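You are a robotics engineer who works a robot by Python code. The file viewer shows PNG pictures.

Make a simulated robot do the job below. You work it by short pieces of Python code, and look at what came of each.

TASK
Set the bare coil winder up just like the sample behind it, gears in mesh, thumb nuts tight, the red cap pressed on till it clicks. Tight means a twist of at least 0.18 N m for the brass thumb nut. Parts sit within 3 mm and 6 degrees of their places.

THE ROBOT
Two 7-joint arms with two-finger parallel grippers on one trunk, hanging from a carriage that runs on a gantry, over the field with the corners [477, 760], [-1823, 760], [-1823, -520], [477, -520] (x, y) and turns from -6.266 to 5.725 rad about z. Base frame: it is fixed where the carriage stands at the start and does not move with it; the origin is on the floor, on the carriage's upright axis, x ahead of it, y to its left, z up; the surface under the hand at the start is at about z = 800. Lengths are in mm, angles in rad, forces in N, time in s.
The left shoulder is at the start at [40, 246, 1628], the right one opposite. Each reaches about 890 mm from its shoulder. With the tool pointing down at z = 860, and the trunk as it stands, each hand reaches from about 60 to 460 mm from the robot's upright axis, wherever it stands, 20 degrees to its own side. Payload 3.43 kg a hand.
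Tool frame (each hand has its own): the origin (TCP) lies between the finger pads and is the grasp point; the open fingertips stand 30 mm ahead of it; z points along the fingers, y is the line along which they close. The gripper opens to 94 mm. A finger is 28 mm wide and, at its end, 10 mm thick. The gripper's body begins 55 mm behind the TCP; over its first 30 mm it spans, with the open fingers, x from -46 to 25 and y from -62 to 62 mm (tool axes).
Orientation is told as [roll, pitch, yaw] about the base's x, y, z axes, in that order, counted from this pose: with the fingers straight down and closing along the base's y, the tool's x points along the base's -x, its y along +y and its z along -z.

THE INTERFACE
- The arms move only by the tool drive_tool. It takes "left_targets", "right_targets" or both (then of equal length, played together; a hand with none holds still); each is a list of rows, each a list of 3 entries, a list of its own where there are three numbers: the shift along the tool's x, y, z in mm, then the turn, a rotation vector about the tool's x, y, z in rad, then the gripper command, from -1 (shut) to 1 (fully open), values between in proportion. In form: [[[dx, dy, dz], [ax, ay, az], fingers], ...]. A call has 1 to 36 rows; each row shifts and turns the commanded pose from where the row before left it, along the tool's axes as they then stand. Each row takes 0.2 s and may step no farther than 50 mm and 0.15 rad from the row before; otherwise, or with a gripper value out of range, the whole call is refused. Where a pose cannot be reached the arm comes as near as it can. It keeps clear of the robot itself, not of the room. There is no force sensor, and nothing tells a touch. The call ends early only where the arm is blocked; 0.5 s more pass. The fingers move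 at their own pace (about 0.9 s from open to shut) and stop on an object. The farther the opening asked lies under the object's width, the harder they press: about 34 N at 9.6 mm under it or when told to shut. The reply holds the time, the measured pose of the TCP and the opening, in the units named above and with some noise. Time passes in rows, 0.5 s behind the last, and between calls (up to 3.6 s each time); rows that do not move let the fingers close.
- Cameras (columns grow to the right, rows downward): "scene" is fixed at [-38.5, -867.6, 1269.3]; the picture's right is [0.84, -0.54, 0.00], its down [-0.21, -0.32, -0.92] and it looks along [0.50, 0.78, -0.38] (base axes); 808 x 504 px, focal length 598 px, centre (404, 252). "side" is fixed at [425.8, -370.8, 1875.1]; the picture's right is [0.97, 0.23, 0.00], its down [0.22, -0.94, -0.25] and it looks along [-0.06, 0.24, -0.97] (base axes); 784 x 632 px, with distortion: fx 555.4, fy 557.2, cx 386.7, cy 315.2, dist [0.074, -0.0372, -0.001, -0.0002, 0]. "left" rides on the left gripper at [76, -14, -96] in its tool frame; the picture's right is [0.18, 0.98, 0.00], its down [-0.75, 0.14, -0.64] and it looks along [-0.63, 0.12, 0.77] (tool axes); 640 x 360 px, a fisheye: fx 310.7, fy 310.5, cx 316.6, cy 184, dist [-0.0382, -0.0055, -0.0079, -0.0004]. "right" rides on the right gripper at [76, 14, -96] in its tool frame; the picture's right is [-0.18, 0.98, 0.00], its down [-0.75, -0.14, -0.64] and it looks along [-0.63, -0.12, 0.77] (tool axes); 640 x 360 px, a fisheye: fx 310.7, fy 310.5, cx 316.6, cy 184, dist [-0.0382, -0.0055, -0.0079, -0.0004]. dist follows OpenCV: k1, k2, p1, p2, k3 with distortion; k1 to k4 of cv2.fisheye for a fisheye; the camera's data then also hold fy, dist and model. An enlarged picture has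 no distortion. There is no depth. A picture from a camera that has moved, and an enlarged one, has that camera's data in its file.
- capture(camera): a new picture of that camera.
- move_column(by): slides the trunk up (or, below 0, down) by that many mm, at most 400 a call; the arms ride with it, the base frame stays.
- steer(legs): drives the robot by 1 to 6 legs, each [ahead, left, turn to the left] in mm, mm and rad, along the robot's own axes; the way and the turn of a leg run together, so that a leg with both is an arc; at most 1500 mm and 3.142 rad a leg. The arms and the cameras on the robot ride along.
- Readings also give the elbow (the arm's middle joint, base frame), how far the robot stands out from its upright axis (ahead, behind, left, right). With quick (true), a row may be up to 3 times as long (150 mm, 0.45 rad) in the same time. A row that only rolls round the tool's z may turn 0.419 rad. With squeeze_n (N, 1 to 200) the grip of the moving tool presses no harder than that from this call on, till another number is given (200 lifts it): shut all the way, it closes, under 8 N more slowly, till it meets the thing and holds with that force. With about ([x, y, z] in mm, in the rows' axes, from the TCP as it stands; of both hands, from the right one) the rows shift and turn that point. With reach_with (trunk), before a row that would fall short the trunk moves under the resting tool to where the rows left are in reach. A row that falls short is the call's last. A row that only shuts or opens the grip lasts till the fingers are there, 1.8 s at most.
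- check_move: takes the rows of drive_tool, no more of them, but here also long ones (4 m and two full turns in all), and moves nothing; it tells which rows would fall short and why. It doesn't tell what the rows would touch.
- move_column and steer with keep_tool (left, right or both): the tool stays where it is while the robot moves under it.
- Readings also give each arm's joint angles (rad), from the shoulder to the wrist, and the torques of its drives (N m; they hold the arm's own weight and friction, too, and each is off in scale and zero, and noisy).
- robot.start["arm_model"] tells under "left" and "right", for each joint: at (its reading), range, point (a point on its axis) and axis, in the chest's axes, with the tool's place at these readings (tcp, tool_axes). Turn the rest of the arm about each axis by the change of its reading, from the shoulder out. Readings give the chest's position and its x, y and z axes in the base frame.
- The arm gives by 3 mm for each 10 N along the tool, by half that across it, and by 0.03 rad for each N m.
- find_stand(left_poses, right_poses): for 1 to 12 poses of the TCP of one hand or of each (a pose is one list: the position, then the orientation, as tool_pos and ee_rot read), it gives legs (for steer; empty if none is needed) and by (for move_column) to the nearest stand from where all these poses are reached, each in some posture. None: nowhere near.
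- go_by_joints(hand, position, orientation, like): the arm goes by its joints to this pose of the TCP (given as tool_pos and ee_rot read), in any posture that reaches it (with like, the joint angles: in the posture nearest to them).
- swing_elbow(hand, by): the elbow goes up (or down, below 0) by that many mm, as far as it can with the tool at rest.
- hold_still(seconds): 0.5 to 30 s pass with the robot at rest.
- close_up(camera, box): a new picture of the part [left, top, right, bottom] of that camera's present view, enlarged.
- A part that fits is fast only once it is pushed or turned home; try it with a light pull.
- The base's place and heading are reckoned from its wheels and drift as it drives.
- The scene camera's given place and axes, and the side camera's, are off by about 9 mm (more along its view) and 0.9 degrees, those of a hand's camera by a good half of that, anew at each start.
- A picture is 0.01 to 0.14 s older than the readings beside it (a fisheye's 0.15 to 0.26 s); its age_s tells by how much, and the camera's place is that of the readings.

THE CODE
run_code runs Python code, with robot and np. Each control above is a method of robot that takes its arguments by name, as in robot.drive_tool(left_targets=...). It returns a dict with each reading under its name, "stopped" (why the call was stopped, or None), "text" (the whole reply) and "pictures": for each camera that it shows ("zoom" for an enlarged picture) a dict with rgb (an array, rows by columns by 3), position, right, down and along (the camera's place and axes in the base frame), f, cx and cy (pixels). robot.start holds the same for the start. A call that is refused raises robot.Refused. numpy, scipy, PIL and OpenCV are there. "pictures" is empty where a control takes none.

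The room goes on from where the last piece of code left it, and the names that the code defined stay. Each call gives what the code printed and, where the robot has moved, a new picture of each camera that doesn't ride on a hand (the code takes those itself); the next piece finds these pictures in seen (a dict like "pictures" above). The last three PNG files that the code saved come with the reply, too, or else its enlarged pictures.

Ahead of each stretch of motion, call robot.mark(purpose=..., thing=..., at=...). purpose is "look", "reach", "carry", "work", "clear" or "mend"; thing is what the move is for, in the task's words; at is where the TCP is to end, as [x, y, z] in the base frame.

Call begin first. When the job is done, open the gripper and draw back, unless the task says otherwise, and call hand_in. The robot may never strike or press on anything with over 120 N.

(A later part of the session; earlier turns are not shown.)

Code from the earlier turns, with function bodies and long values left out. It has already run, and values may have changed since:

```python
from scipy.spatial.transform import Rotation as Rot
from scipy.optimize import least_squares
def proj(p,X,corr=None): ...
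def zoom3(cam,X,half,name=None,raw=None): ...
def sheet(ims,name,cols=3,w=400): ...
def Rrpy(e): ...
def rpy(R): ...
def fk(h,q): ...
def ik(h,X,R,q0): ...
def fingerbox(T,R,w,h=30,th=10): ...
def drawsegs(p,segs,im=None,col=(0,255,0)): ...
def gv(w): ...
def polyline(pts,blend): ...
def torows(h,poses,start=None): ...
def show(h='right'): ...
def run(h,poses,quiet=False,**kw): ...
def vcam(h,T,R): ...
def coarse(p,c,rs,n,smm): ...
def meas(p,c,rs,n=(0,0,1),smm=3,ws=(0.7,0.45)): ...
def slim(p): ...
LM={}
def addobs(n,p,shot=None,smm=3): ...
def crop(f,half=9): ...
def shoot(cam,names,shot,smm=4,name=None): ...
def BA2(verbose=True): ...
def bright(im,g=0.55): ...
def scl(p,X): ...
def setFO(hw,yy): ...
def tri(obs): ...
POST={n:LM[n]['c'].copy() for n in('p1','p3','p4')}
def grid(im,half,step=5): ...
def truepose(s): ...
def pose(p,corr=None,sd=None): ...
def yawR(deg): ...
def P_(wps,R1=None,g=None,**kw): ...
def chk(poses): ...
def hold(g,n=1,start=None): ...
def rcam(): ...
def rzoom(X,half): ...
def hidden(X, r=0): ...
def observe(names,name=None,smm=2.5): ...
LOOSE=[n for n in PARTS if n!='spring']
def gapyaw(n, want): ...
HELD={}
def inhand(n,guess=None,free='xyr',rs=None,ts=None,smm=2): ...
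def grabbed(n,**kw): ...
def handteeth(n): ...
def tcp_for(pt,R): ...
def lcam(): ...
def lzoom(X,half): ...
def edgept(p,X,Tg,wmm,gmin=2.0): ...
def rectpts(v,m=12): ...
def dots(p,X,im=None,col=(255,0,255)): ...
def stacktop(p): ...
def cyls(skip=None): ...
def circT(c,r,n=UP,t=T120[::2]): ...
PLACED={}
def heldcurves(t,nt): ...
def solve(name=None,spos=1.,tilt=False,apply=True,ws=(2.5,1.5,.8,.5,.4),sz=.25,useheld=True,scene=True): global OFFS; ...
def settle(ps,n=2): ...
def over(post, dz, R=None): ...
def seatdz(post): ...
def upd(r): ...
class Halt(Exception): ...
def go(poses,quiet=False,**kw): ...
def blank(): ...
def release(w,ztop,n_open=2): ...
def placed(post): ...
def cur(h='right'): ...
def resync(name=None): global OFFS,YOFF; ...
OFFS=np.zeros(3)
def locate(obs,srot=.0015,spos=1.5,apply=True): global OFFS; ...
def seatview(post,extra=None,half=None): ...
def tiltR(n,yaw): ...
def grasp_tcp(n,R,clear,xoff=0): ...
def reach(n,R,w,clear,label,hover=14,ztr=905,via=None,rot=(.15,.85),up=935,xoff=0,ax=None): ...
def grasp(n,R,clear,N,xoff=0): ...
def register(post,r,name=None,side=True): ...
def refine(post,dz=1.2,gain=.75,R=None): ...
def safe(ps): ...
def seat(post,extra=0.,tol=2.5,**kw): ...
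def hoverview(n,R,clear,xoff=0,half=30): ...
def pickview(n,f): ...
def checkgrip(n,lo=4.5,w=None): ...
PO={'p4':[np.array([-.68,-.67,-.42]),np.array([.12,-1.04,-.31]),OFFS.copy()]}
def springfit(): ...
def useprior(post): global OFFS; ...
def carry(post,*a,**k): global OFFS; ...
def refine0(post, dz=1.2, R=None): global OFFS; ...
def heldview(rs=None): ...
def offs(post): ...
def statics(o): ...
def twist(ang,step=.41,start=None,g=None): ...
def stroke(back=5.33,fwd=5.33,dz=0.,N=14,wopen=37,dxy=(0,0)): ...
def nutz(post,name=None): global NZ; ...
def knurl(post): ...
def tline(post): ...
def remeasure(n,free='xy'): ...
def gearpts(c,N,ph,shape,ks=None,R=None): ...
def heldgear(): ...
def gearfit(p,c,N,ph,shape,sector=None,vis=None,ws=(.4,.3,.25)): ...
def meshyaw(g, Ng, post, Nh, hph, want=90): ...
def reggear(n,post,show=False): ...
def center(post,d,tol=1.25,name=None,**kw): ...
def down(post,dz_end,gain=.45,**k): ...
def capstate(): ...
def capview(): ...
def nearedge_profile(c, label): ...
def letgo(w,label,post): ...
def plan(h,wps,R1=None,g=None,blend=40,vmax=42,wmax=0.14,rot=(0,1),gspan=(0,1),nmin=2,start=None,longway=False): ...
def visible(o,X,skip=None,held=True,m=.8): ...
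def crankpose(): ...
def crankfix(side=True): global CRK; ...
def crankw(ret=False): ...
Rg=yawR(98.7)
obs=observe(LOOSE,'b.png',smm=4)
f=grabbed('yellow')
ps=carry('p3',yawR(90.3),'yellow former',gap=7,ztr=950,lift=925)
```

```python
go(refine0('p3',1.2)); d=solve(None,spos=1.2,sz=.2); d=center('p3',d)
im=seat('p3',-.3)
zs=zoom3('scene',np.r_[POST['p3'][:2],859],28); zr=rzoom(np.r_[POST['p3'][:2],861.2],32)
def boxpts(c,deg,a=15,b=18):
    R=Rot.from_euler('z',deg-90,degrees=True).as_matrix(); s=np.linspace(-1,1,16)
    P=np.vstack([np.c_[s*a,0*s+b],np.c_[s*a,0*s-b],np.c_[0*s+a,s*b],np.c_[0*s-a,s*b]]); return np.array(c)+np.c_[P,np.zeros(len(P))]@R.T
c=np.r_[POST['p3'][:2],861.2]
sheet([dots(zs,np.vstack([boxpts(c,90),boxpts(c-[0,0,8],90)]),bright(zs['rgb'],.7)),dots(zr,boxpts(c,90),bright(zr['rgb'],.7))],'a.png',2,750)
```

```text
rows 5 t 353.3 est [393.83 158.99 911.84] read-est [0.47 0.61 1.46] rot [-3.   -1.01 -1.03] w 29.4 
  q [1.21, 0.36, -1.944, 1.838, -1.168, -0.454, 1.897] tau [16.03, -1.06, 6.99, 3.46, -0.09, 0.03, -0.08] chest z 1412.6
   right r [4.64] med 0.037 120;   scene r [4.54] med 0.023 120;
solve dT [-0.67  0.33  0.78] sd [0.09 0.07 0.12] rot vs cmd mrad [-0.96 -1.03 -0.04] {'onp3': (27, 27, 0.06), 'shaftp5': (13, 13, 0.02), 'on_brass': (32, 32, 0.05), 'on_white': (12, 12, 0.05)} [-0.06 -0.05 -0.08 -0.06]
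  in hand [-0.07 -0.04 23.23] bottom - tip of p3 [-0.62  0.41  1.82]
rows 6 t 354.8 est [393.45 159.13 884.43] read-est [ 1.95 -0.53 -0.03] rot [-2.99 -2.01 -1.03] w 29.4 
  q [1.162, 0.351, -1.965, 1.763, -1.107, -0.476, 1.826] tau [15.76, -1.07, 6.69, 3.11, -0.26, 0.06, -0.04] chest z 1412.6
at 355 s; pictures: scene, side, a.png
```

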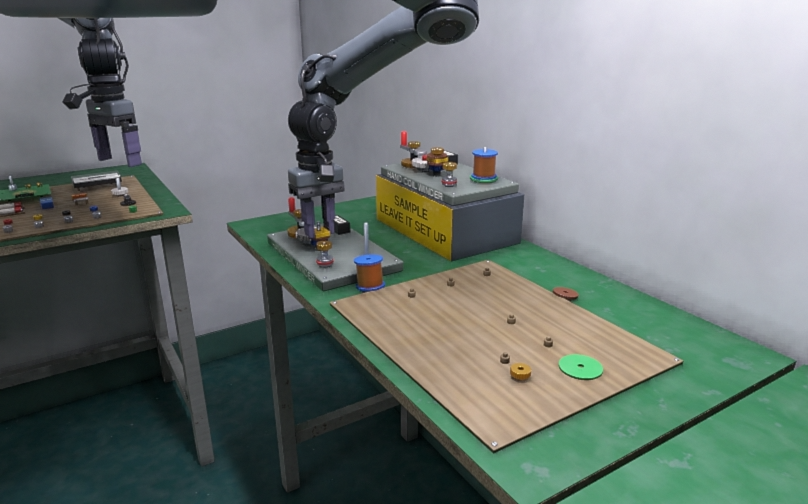

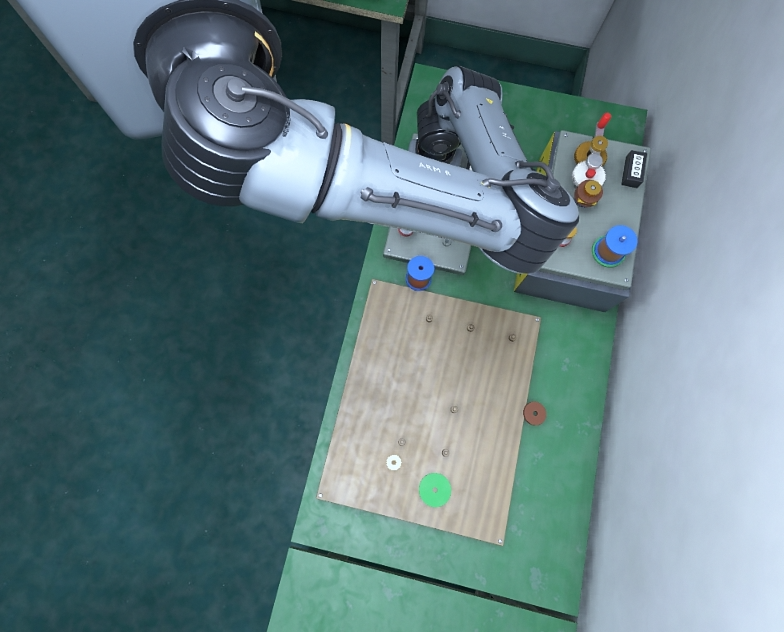

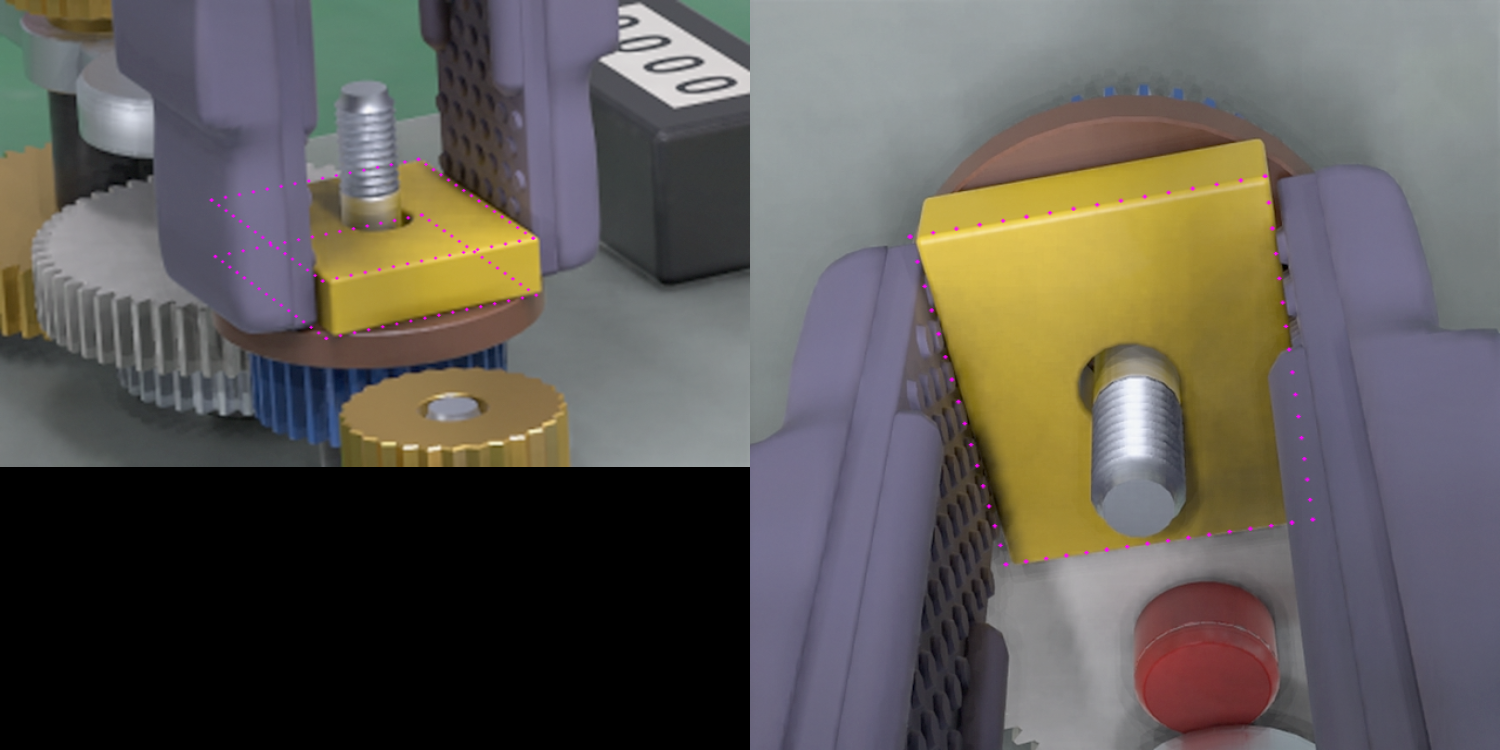

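```python
print(np.round(LM['brownB']['n'],4))
Rg=tiltR(LM['brownB']['n'],0)
letgo(40,'yellow former','p3')
ps=reach('brownB',Rg,57,0,'brown disc',hover=14,ztr=905,up=960,via=[[470,10,958]],ax=LM['brownB']['n']); safe(ps)
go(ps)
obs=observe(LOOSE,'b.png',smm=4); locate(obs,spos=2)
zs=zoom3('scene',np.r_[POST['p3'][:2],859],28); zd=zoom3('side',np.r_[POST['p3'][:2],859],32)
sheet([hoverview('brownB',Rg,0,half=40),dots(zs,boxpts(c,90),bright(zs['rgb'],.7)),dots(zd,boxpts(c,90),zd['rgb'].copy())],'a.png',3,620)
```

```text
[ 0.15 -0.    0.99]
rows 22 t 360.0 est [ 693.23 -218.99  846.67] read-est [ 1.67 -0.11  2.33] rot [-3.04  1.75  0.15] w 56.8 
  q [1.087, 0.89, -1.909, 0.841, -0.951, 0.283, 2.084] tau [16.74, 6.99, 4.1, -2.09, -0.39, 0.05, -0.04] chest z 1413.7
locate: dT [ 1.36 -1.31  0.53] dR(read) [-0.02 -0.02  0.  ] vs cmd [-3.07  1.73  0.16] sd [0.76 0.19 2.01] {'brownB': 0.0}
  true [ 694.59 -220.3   847.2 ] OFFS [ 0.93 -1.75  2.18]
at 360 s; pictures: scene, side, b.png, a.png
```

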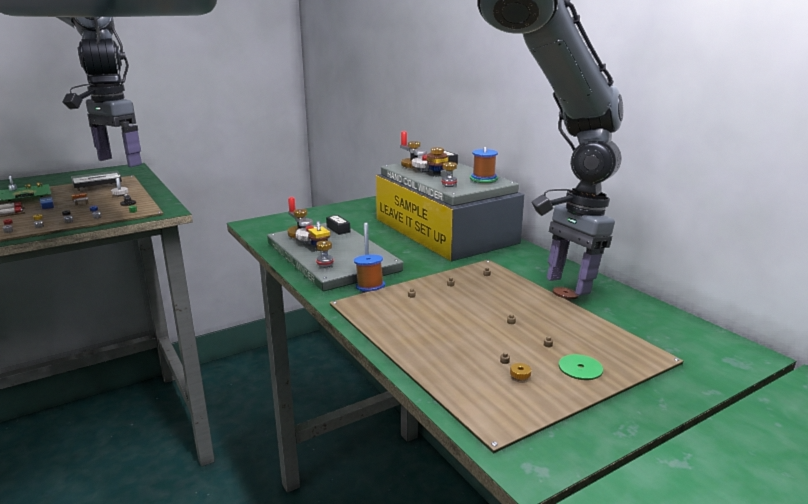

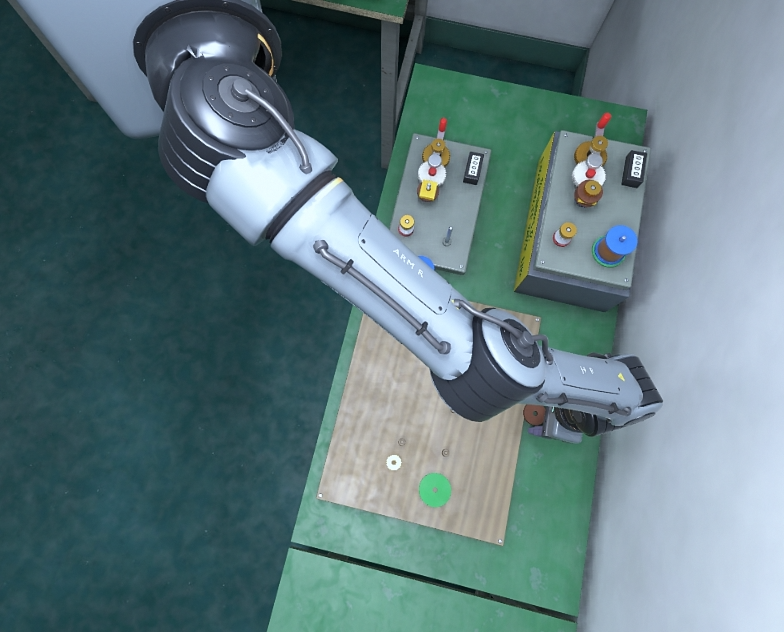

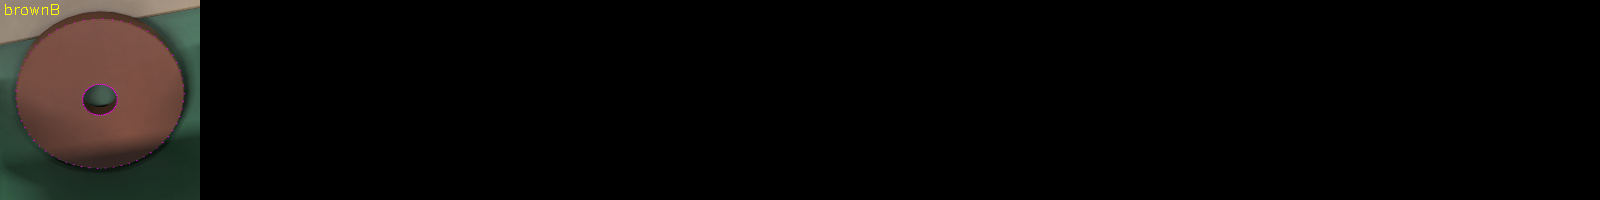

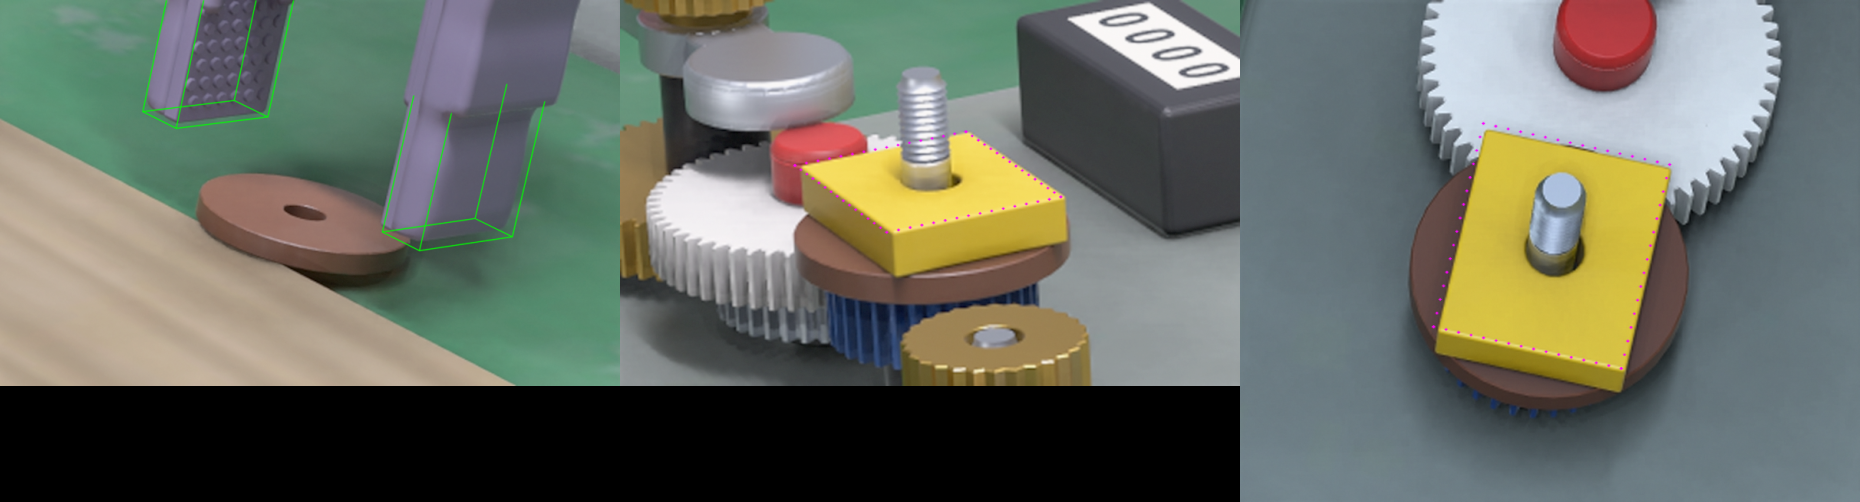

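```python
grasp('brownB',Rg,-.6,10); checkgrip('brownB')
f=grabbed('brownB')
sheet(pickview('brownB',f),'a.png',2,700)
```

```text
rows 5 t 362.4 est [ 691.09 -218.93  832.23] read-est [-1.09  0.63  1.17] rot [-1.06  1.75 -0.14] w 42.7 
  q [1.052, 0.862, -1.906, 0.801, -0.925, 0.293, 2.084] tau [16.31, 6.66, 3.62, -2.54, -0.39, 0.17, -0.09] chest z 1413.7
locate: dT [0. 0. 0.] dR(read) [0. 0. 0.] vs cmd [-1.06  1.75 -0.14] sd [0.4 0.4 0.4] {}
  true [ 691.09 -218.93  832.23] OFFS [ 0.93 -1.75  2.18]
in hand brownB [ 0.25  0.22 24.4 ] r [21.64  4.48] n [ 0.  0. -1.] med 0.039 238
at 362 s; pictures: scene, side, a.png
```

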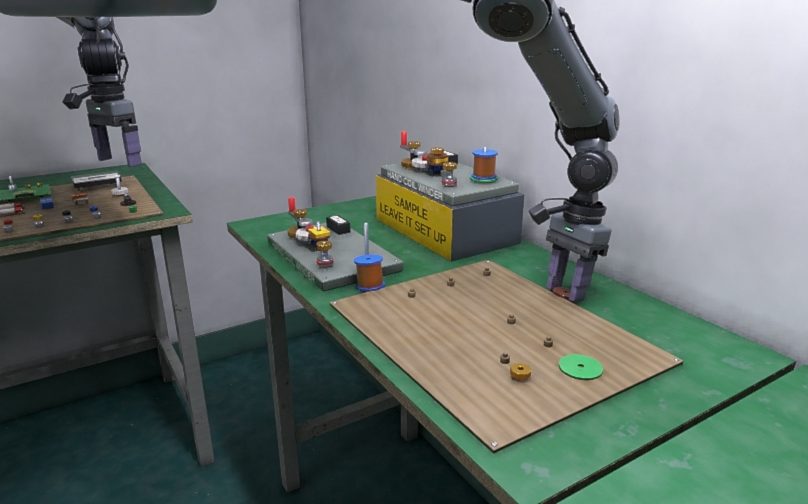

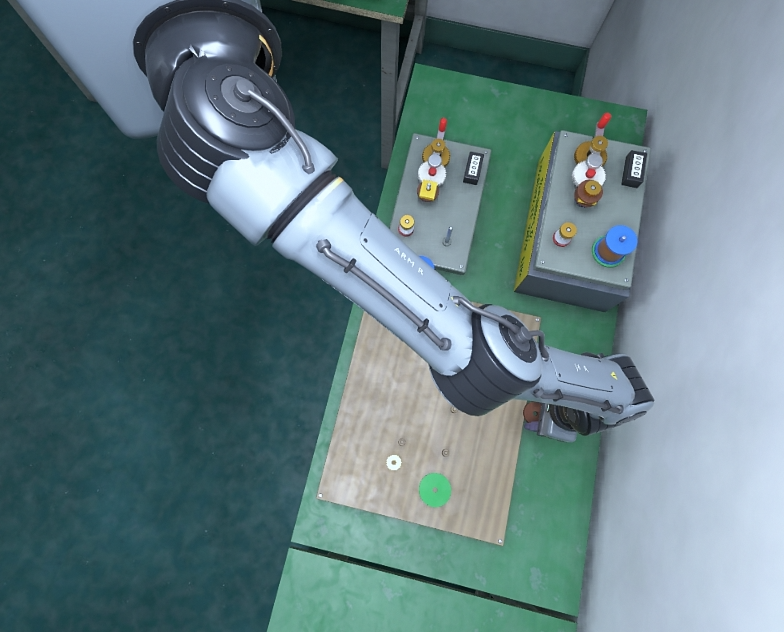

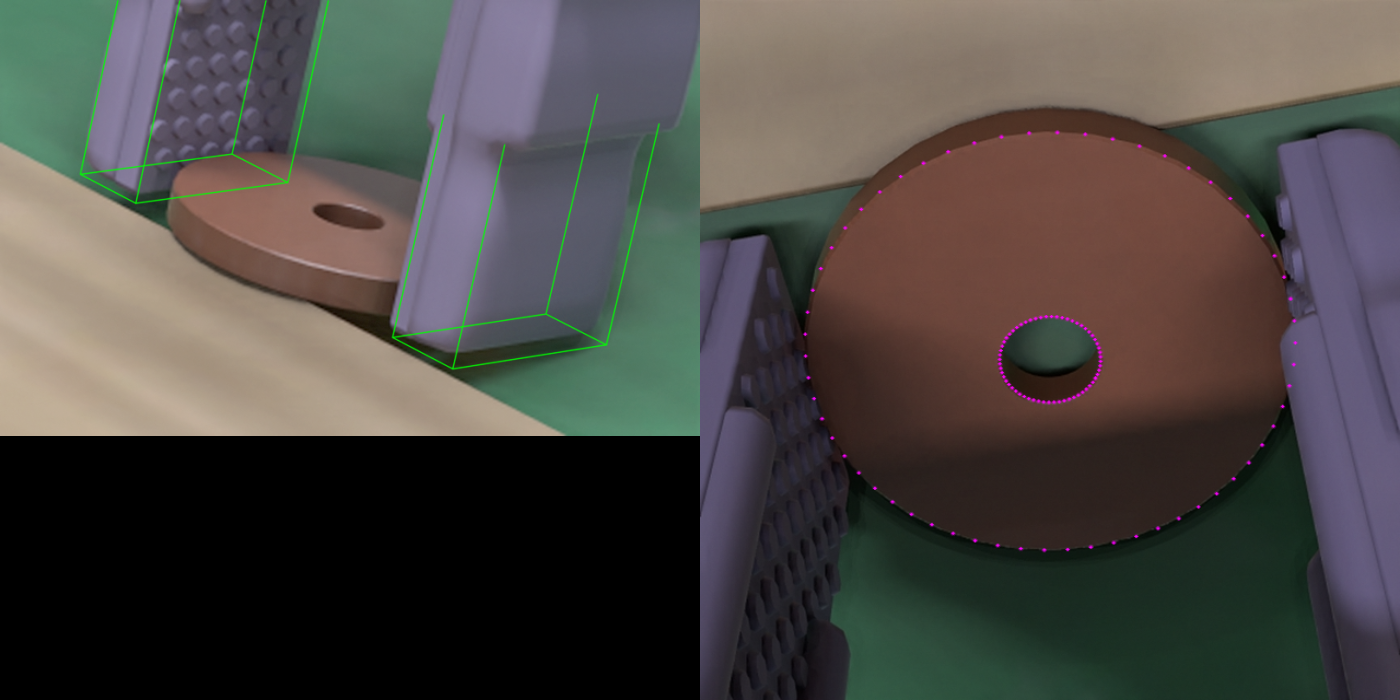

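```python
def boxT(c,deg,a=15,b=18,m=.85):
    R=Rot.from_euler('z',deg-90,degrees=True).as_matrix(); s=np.linspace(-m,m,20); o=np.ones(20)
    P=np.vstack([np.c_[s*a,o*b],np.c_[s*a,-o*b],np.c_[o*a,s*b],np.c_[-o*a,s*b]]); T=np.vstack([np.tile([1,0,0.],(40,1)),np.tile([0,1,0.],(40,1))])
    return np.array(c)+np.c_[P,np.zeros(len(P))]@R.T, T@R.T
def fitbox(pics,c0,deg=90.,a=14.85,b=17.85):
    v=np.r_[c0,deg]
    for w in(1.5,.8,.5,.4):
        X,T=boxT(v[:3],v[3],a,b); E=[edgept(p,X,T,w) for p in pics]
        def res(v):
            X,T=boxT(v[:3],v[3],a,b); return np.concatenate([(((proj(p,X)-e[1])*e[2]).sum(1)/e[3])[e[0]] for p,e in zip(pics,E)])
        s=least_squares(res,v,loss='cauchy',f_scale=.12); v=s.x
    print('former',v[:3]-c0,'heading',round(v[3],2),'med',round(np.median(np.abs(s.fun)),3)); return v
zs=zoom3('scene',np.r_[POST['p3'][:2],859],28); zd=zoom3('side',np.r_[POST['p3'][:2],859],32)
vy=fitbox([zs,zd],c); PLACED['yellow'].update(c=vy[:3],edge=boxT(vy[:3],vy[3],14.85,17.85))
sheet([dots(z,PLACED['yellow']['edge'][0],z['rgb'].copy()) for z in(zs,zd)],'a.png',2,600)
```

```text
former [ 0.66 -0.42 -0.3 ] heading 90.37 med 0.093
at 362 s; pictures: a.png
```

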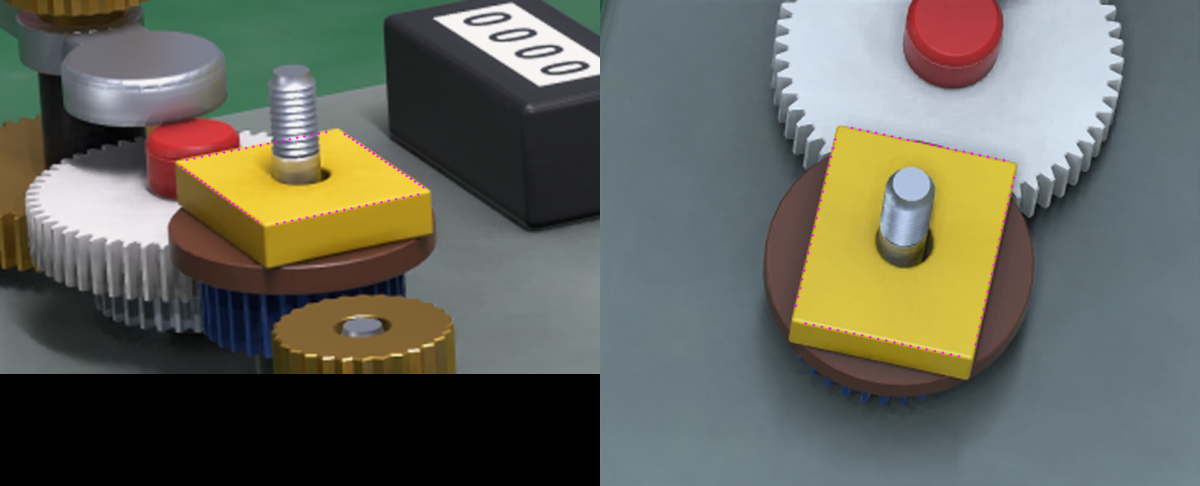

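```python
HELD['t']=HELD['t']+np.array([-.63,-.12,1.0])*1.0
ps=carry('p3',yawR(90),'brown disc',gap=7,ztr=950,lift=925,via=[[480,-20,948]]); safe(ps); go(ps)
d=solve('a.png',spos=1.5,sz=.6,tilt=True)
```

```text
rows 22 t 366.9 est [393.96 158.57 916.96] read-est [1.54 0.23 2.24] rot [-0.  -1.  -0.8] w 42.7 
  q [1.21, 0.37, -1.925, 1.848, -1.189, -0.454, 1.909] tau [16.72, -0.24, 7.14, 3.77, -0.04, 0.01, -0.05] chest z 1413.7
   right r [21.76  4.51] med 0.046 212; tilt [-0.01  0.01  1.  ];   scene r [21.98  4.41] med 0.055 184;
solve dT [0.32 0.35 1.42] sd [0.09 0.07 0.14] rot vs cmd mrad [ 0.4  -0.82 -0.94] {'onp3': (32, 32, 0.05), 'shaftp5': (13, 13, 0.04), 'on_brass': (48, 49, 0.04), 'on_white': (25, 25, 0.05)} [ 0.    0.   -0.    0.01]
  in hand [-0.24  0.08 25.27] bottom - tip of p3 [0.37 0.22 8.55]
at 367 s; pictures: scene, side, a.png
```

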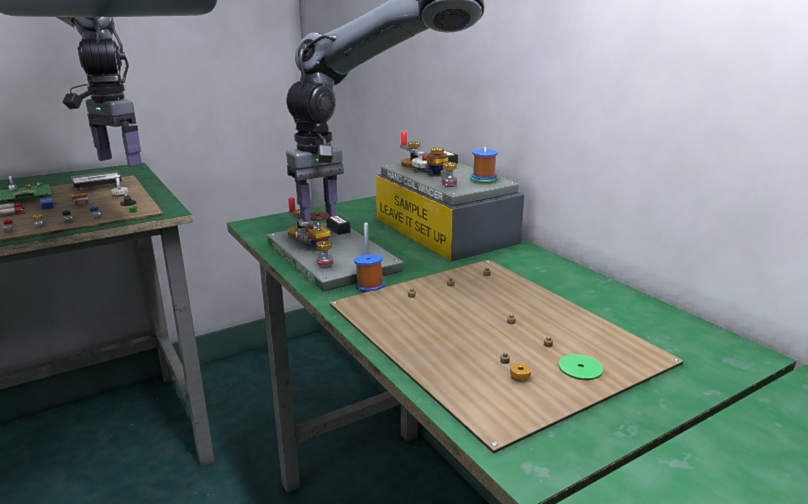

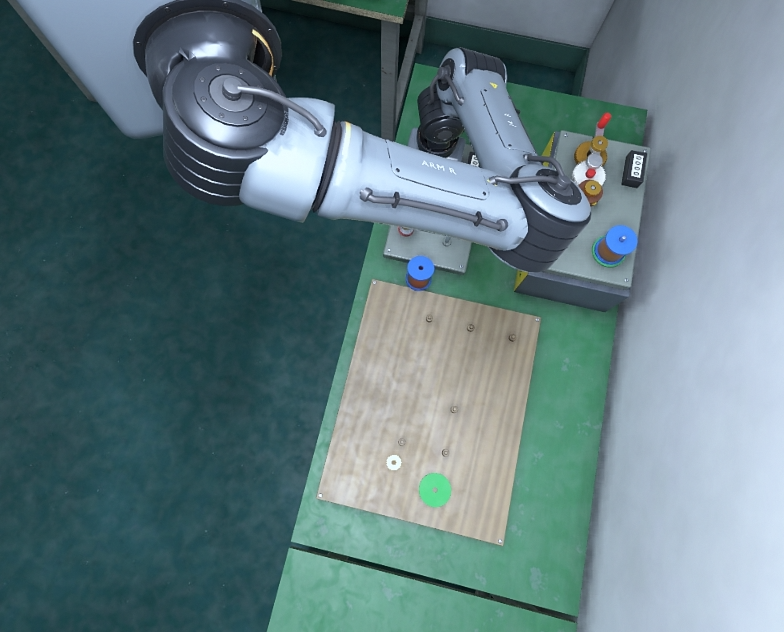

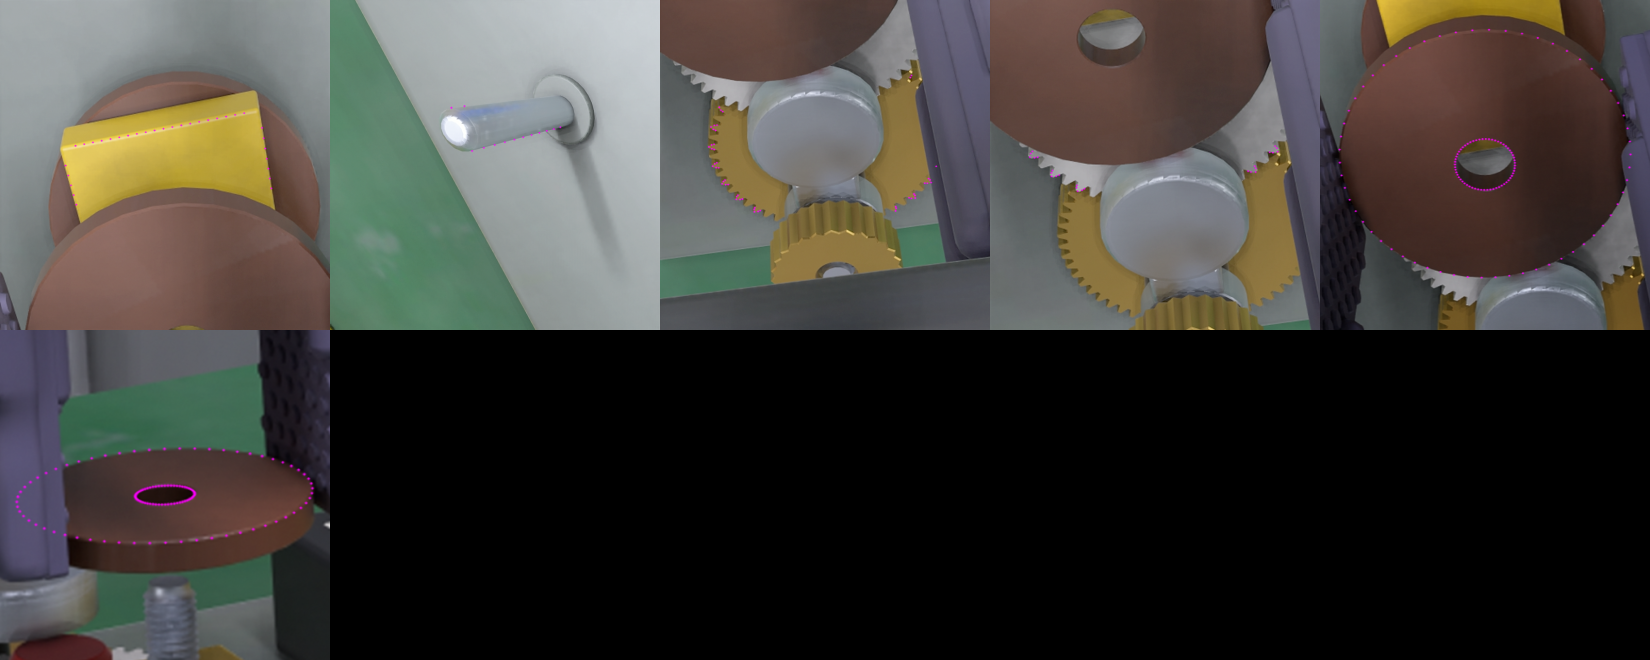

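```python
PO['p3'].append(OFFS.copy())
im=seat('p3',-.5)
sheet([im]+heldview(),'a.png',3,600)
```

```text
rows 6 t 368.3 est [394.11 158.82 891.27] read-est [ 0.89  0.08 -0.27] rot [-0.  -1.  -0.8] w 42.7 
  q [1.178, 0.354, -1.965, 1.784, -1.119, -0.468, 1.854] tau [15.38, -0.36, 6.46, 3.33, 0.02, -0.11, -0.07] chest z 1413.9
at 368 s; pictures: scene, side, a.png
```

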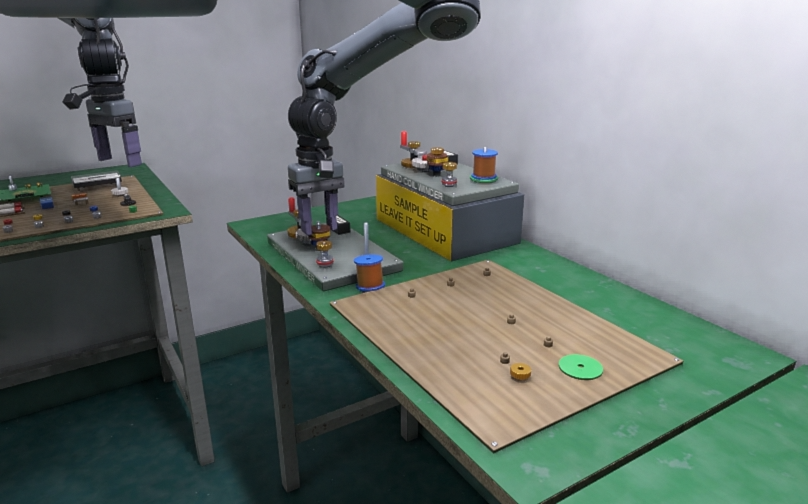

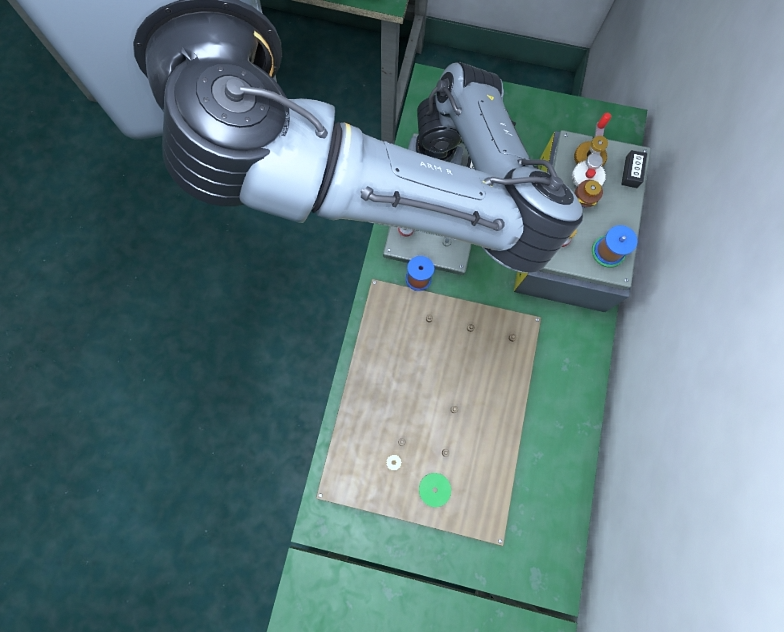

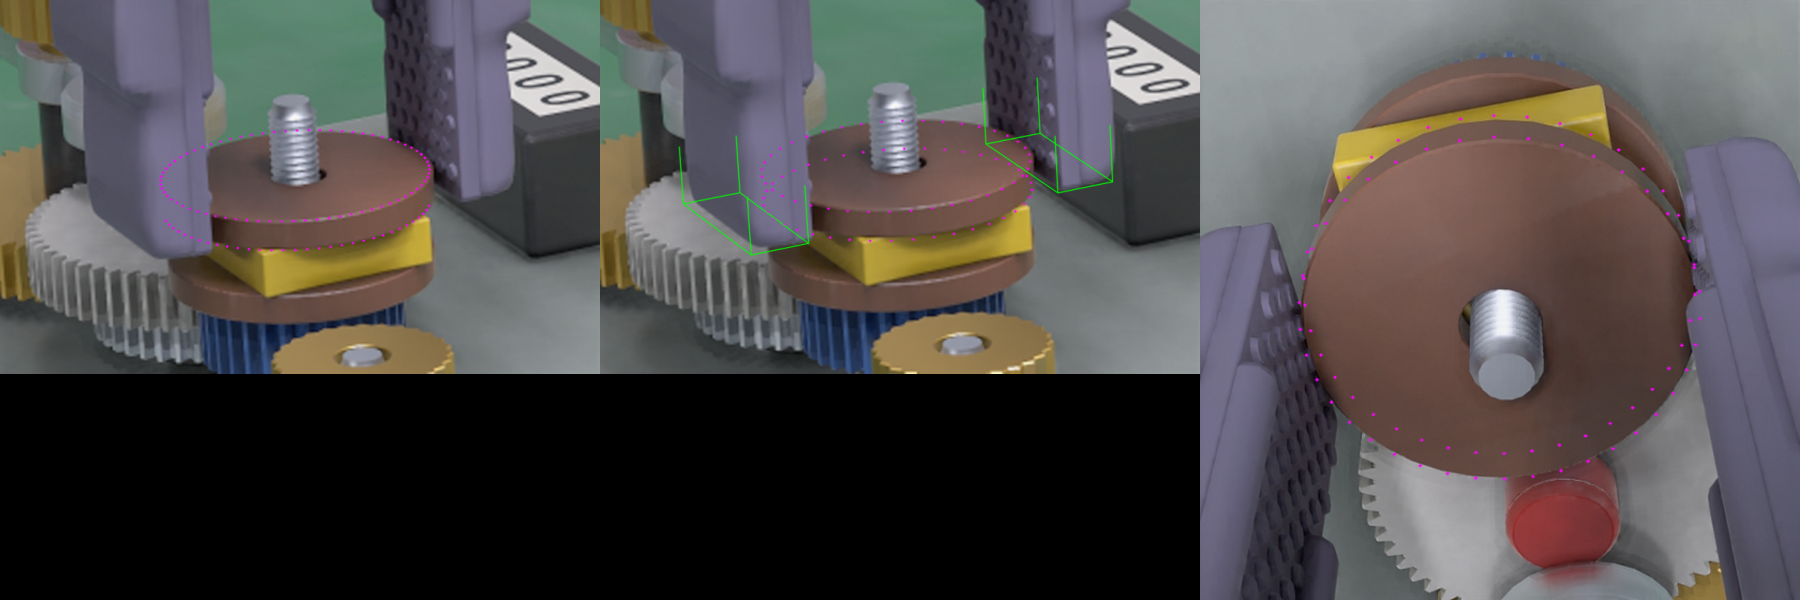

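```python
Rg=yawR(245)
letgo(54,'brown disc','p3')
ps=reach('nutB',Rg,42,5.8,'brass thumb nut',hover=16,ztr=915,up=955,via=[[410,20,955]],rot=(.08,.92)); print(len(ps)); safe(ps)
go(ps)
obs=observe(LOOSE,'b.png',smm=4); locate(obs,spos=2)
f=register('p3',21.7)
sheet([hoverview('nutB',Rg,5.8,half=36)]+f['ims'],'a.png',3,600)
```

```text
29
rows 29 t 374.9 est [ 448.27 -368.21  857.51] read-est [-0.97 -1.09  1.19] rot [ 1.75  1.39 -0.87] w 42.1 
  q [0.998, 1.623, -2.217, 1.735, -0.354, -0.124, -2.236] tau [2.07, 9.8, 2.85, 0.57, -0.15, -0.01, -0.06] chest z 1412.8
locate: dT [-1.96 -2.72  1.25] dR(read) [-0.34 -0.51 -1.69] vs cmd [ 1.41  0.87 -2.56] sd [0.11 0.12 0.19] {'nutB': 0.02, 'green': 0.02}
  true [ 446.31 -370.93  858.76] OFFS [-1.4  -3.14  3.51]
register brownB [ 0.61 -0.31 -0.43] [21.96] 0.042 240
at 375 s; pictures: scene, side, b.png, a.png
```

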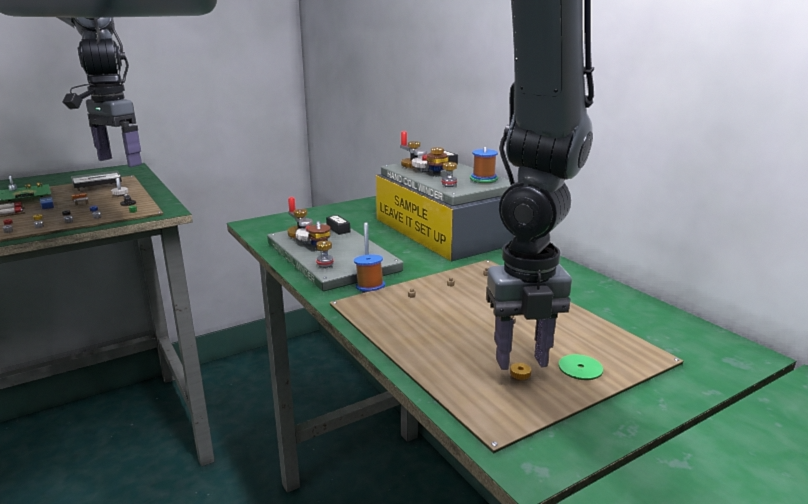

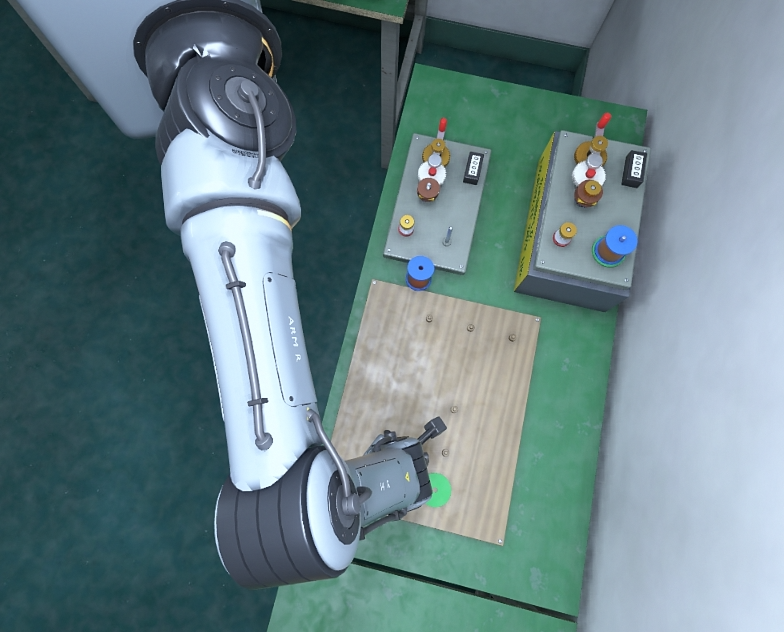

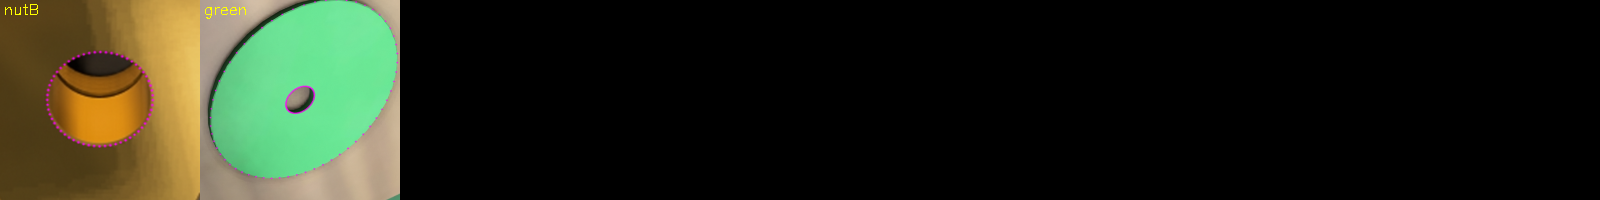

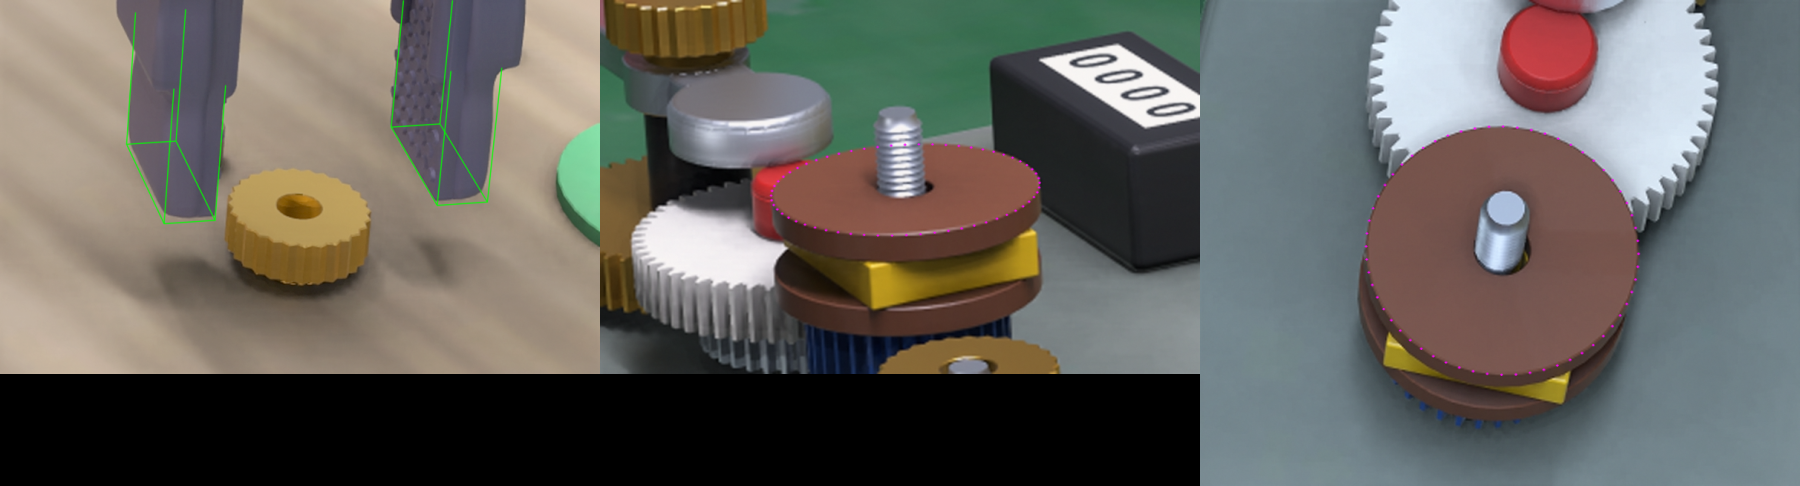

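```python
grasp('nutB',Rg,4.5,14); checkgrip('nutB')
f=grabbed('nutB')
sheet(pickview('nutB',f),'a.png',2,700)
```

```text
rows 5 t 377.1 est [ 448.27 -368.21  840.21] read-est [ 0.73 -0.59  2.19] rot [ 3.56  0.54 -0.87] w 26.9 
  q [0.965, 1.553, -2.238, 1.681, -0.298, -0.112, -2.203] tau [1.62, 9.53, 2.19, 0.3, 0.02, -0.05, -0.06] chest z 1412.8
locate: dT [ 0.34 -0.46  0.4 ] dR(read) [-0.25 -0.47 -0.26] vs cmd [ 3.32  0.08 -1.12] sd [0.18 0.41 0.56] {'green': 0.01}
  true [ 448.61 -368.67  840.61] OFFS [-1.07 -3.6   3.91]
in hand nutB [-0.04  0.02 21.9 ] r [4.57] n [ 0. -0. -1.] med 0.025 120
at 377 s; pictures: scene, side, a.png
```

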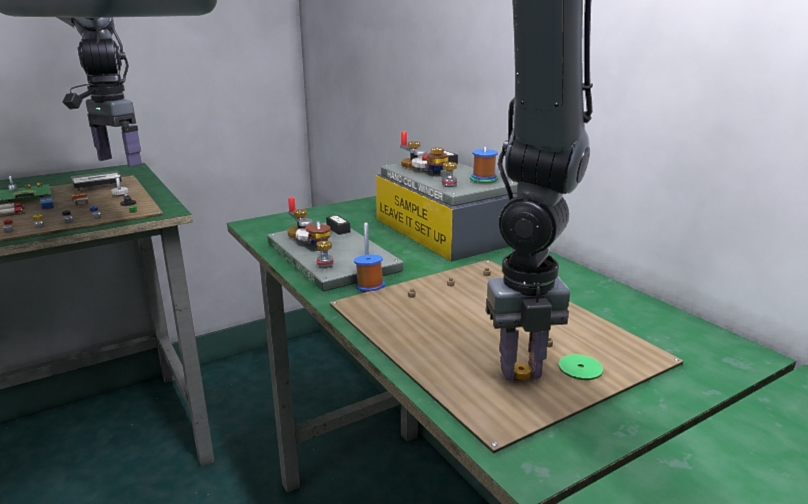

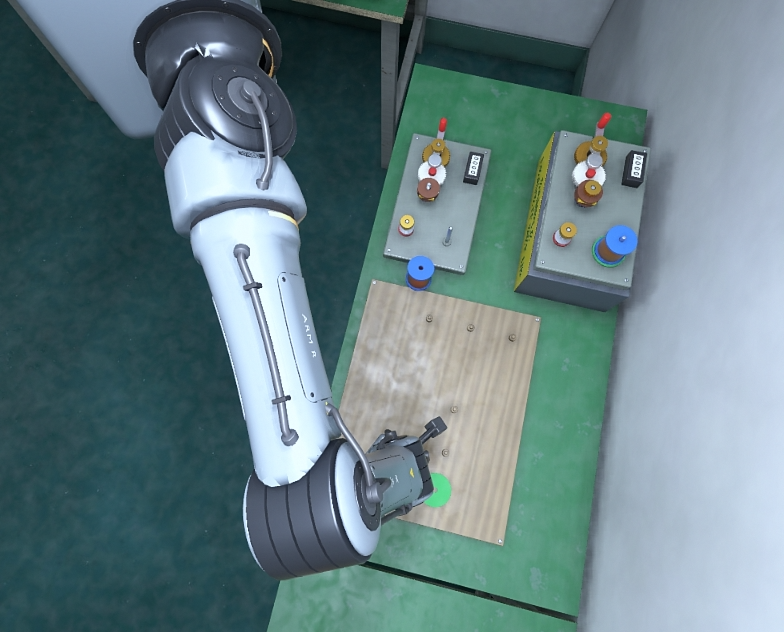

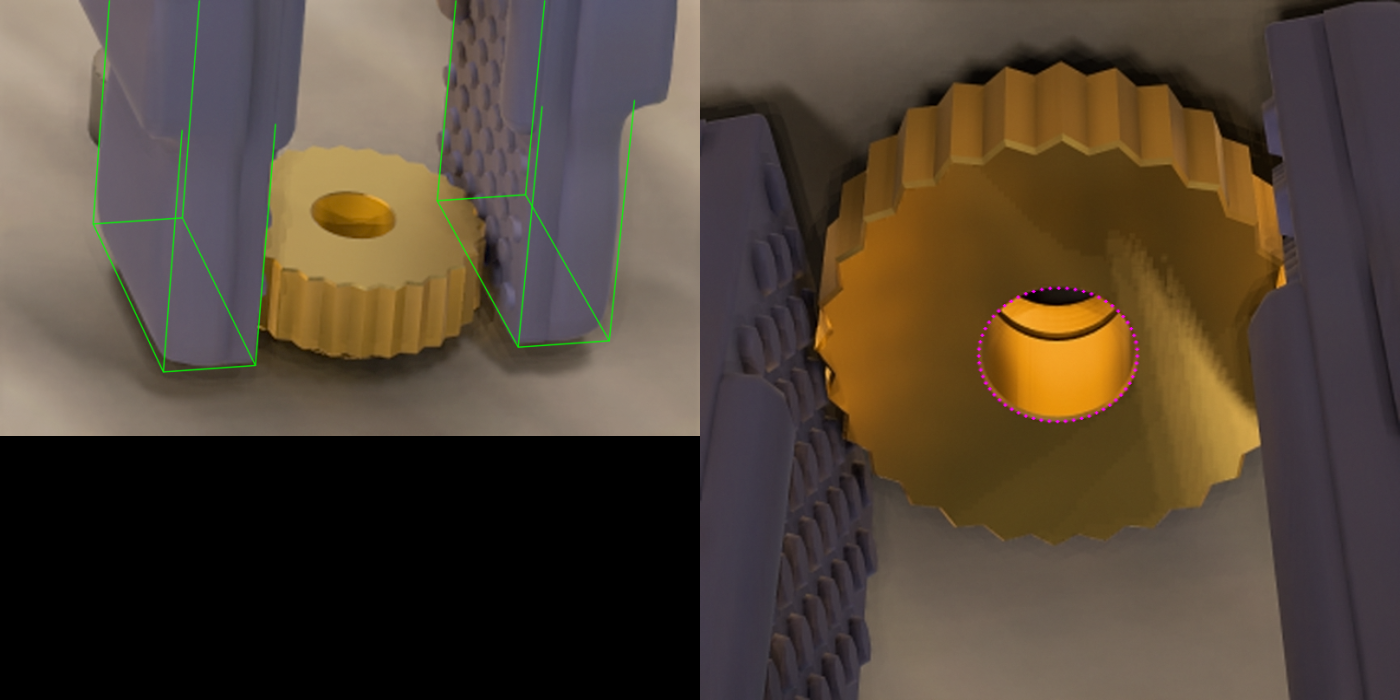

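```python
ps=carry('p3',yawR(345),'brass thumb nut',gap=7,ztr=955,lift=925); print(len(ps)); safe(ps); go(ps)
d=solve('a.png',spos=1.5,scene=False)
```

```text
24
rows 24 t 382.0 est [393.81 158.94 921.46] read-est [-0.01 -1.34 -0.26] rot [-3.16 -0.18 -3.2 ] w 26.9 
  q [1.262, 0.347, -1.984, 1.866, -1.152, -0.426, -2.503] tau [16.33, -0.42, 7.04, 3.64, -0.16, 0.0, -0.08] chest z 1412.6
   right r [4.6] med 0.01 120;
solve dT [-0.25 -1.05  0.25] sd [0.08 0.09 0.09] rot vs cmd mrad [-3.71 -0.89 -2.98] {'label': (36, 48, 0.12), 'onp3': (28, 28, 0.07), 'onp4': (30, 30, 0.03), 'onp2': (44, 44, 0.13), 'on_brass': (60, 60, 0.07), 'on_red': (29, 29, 0.09), 'on_white': (77, 78, 0.07)} [-0.  0.]
  in hand [ 0.11  0.04 21.91] bottom - tip of p3 [-0.36 -1.13  7.24]
at 382 s; pictures: scene, side, a.png
```

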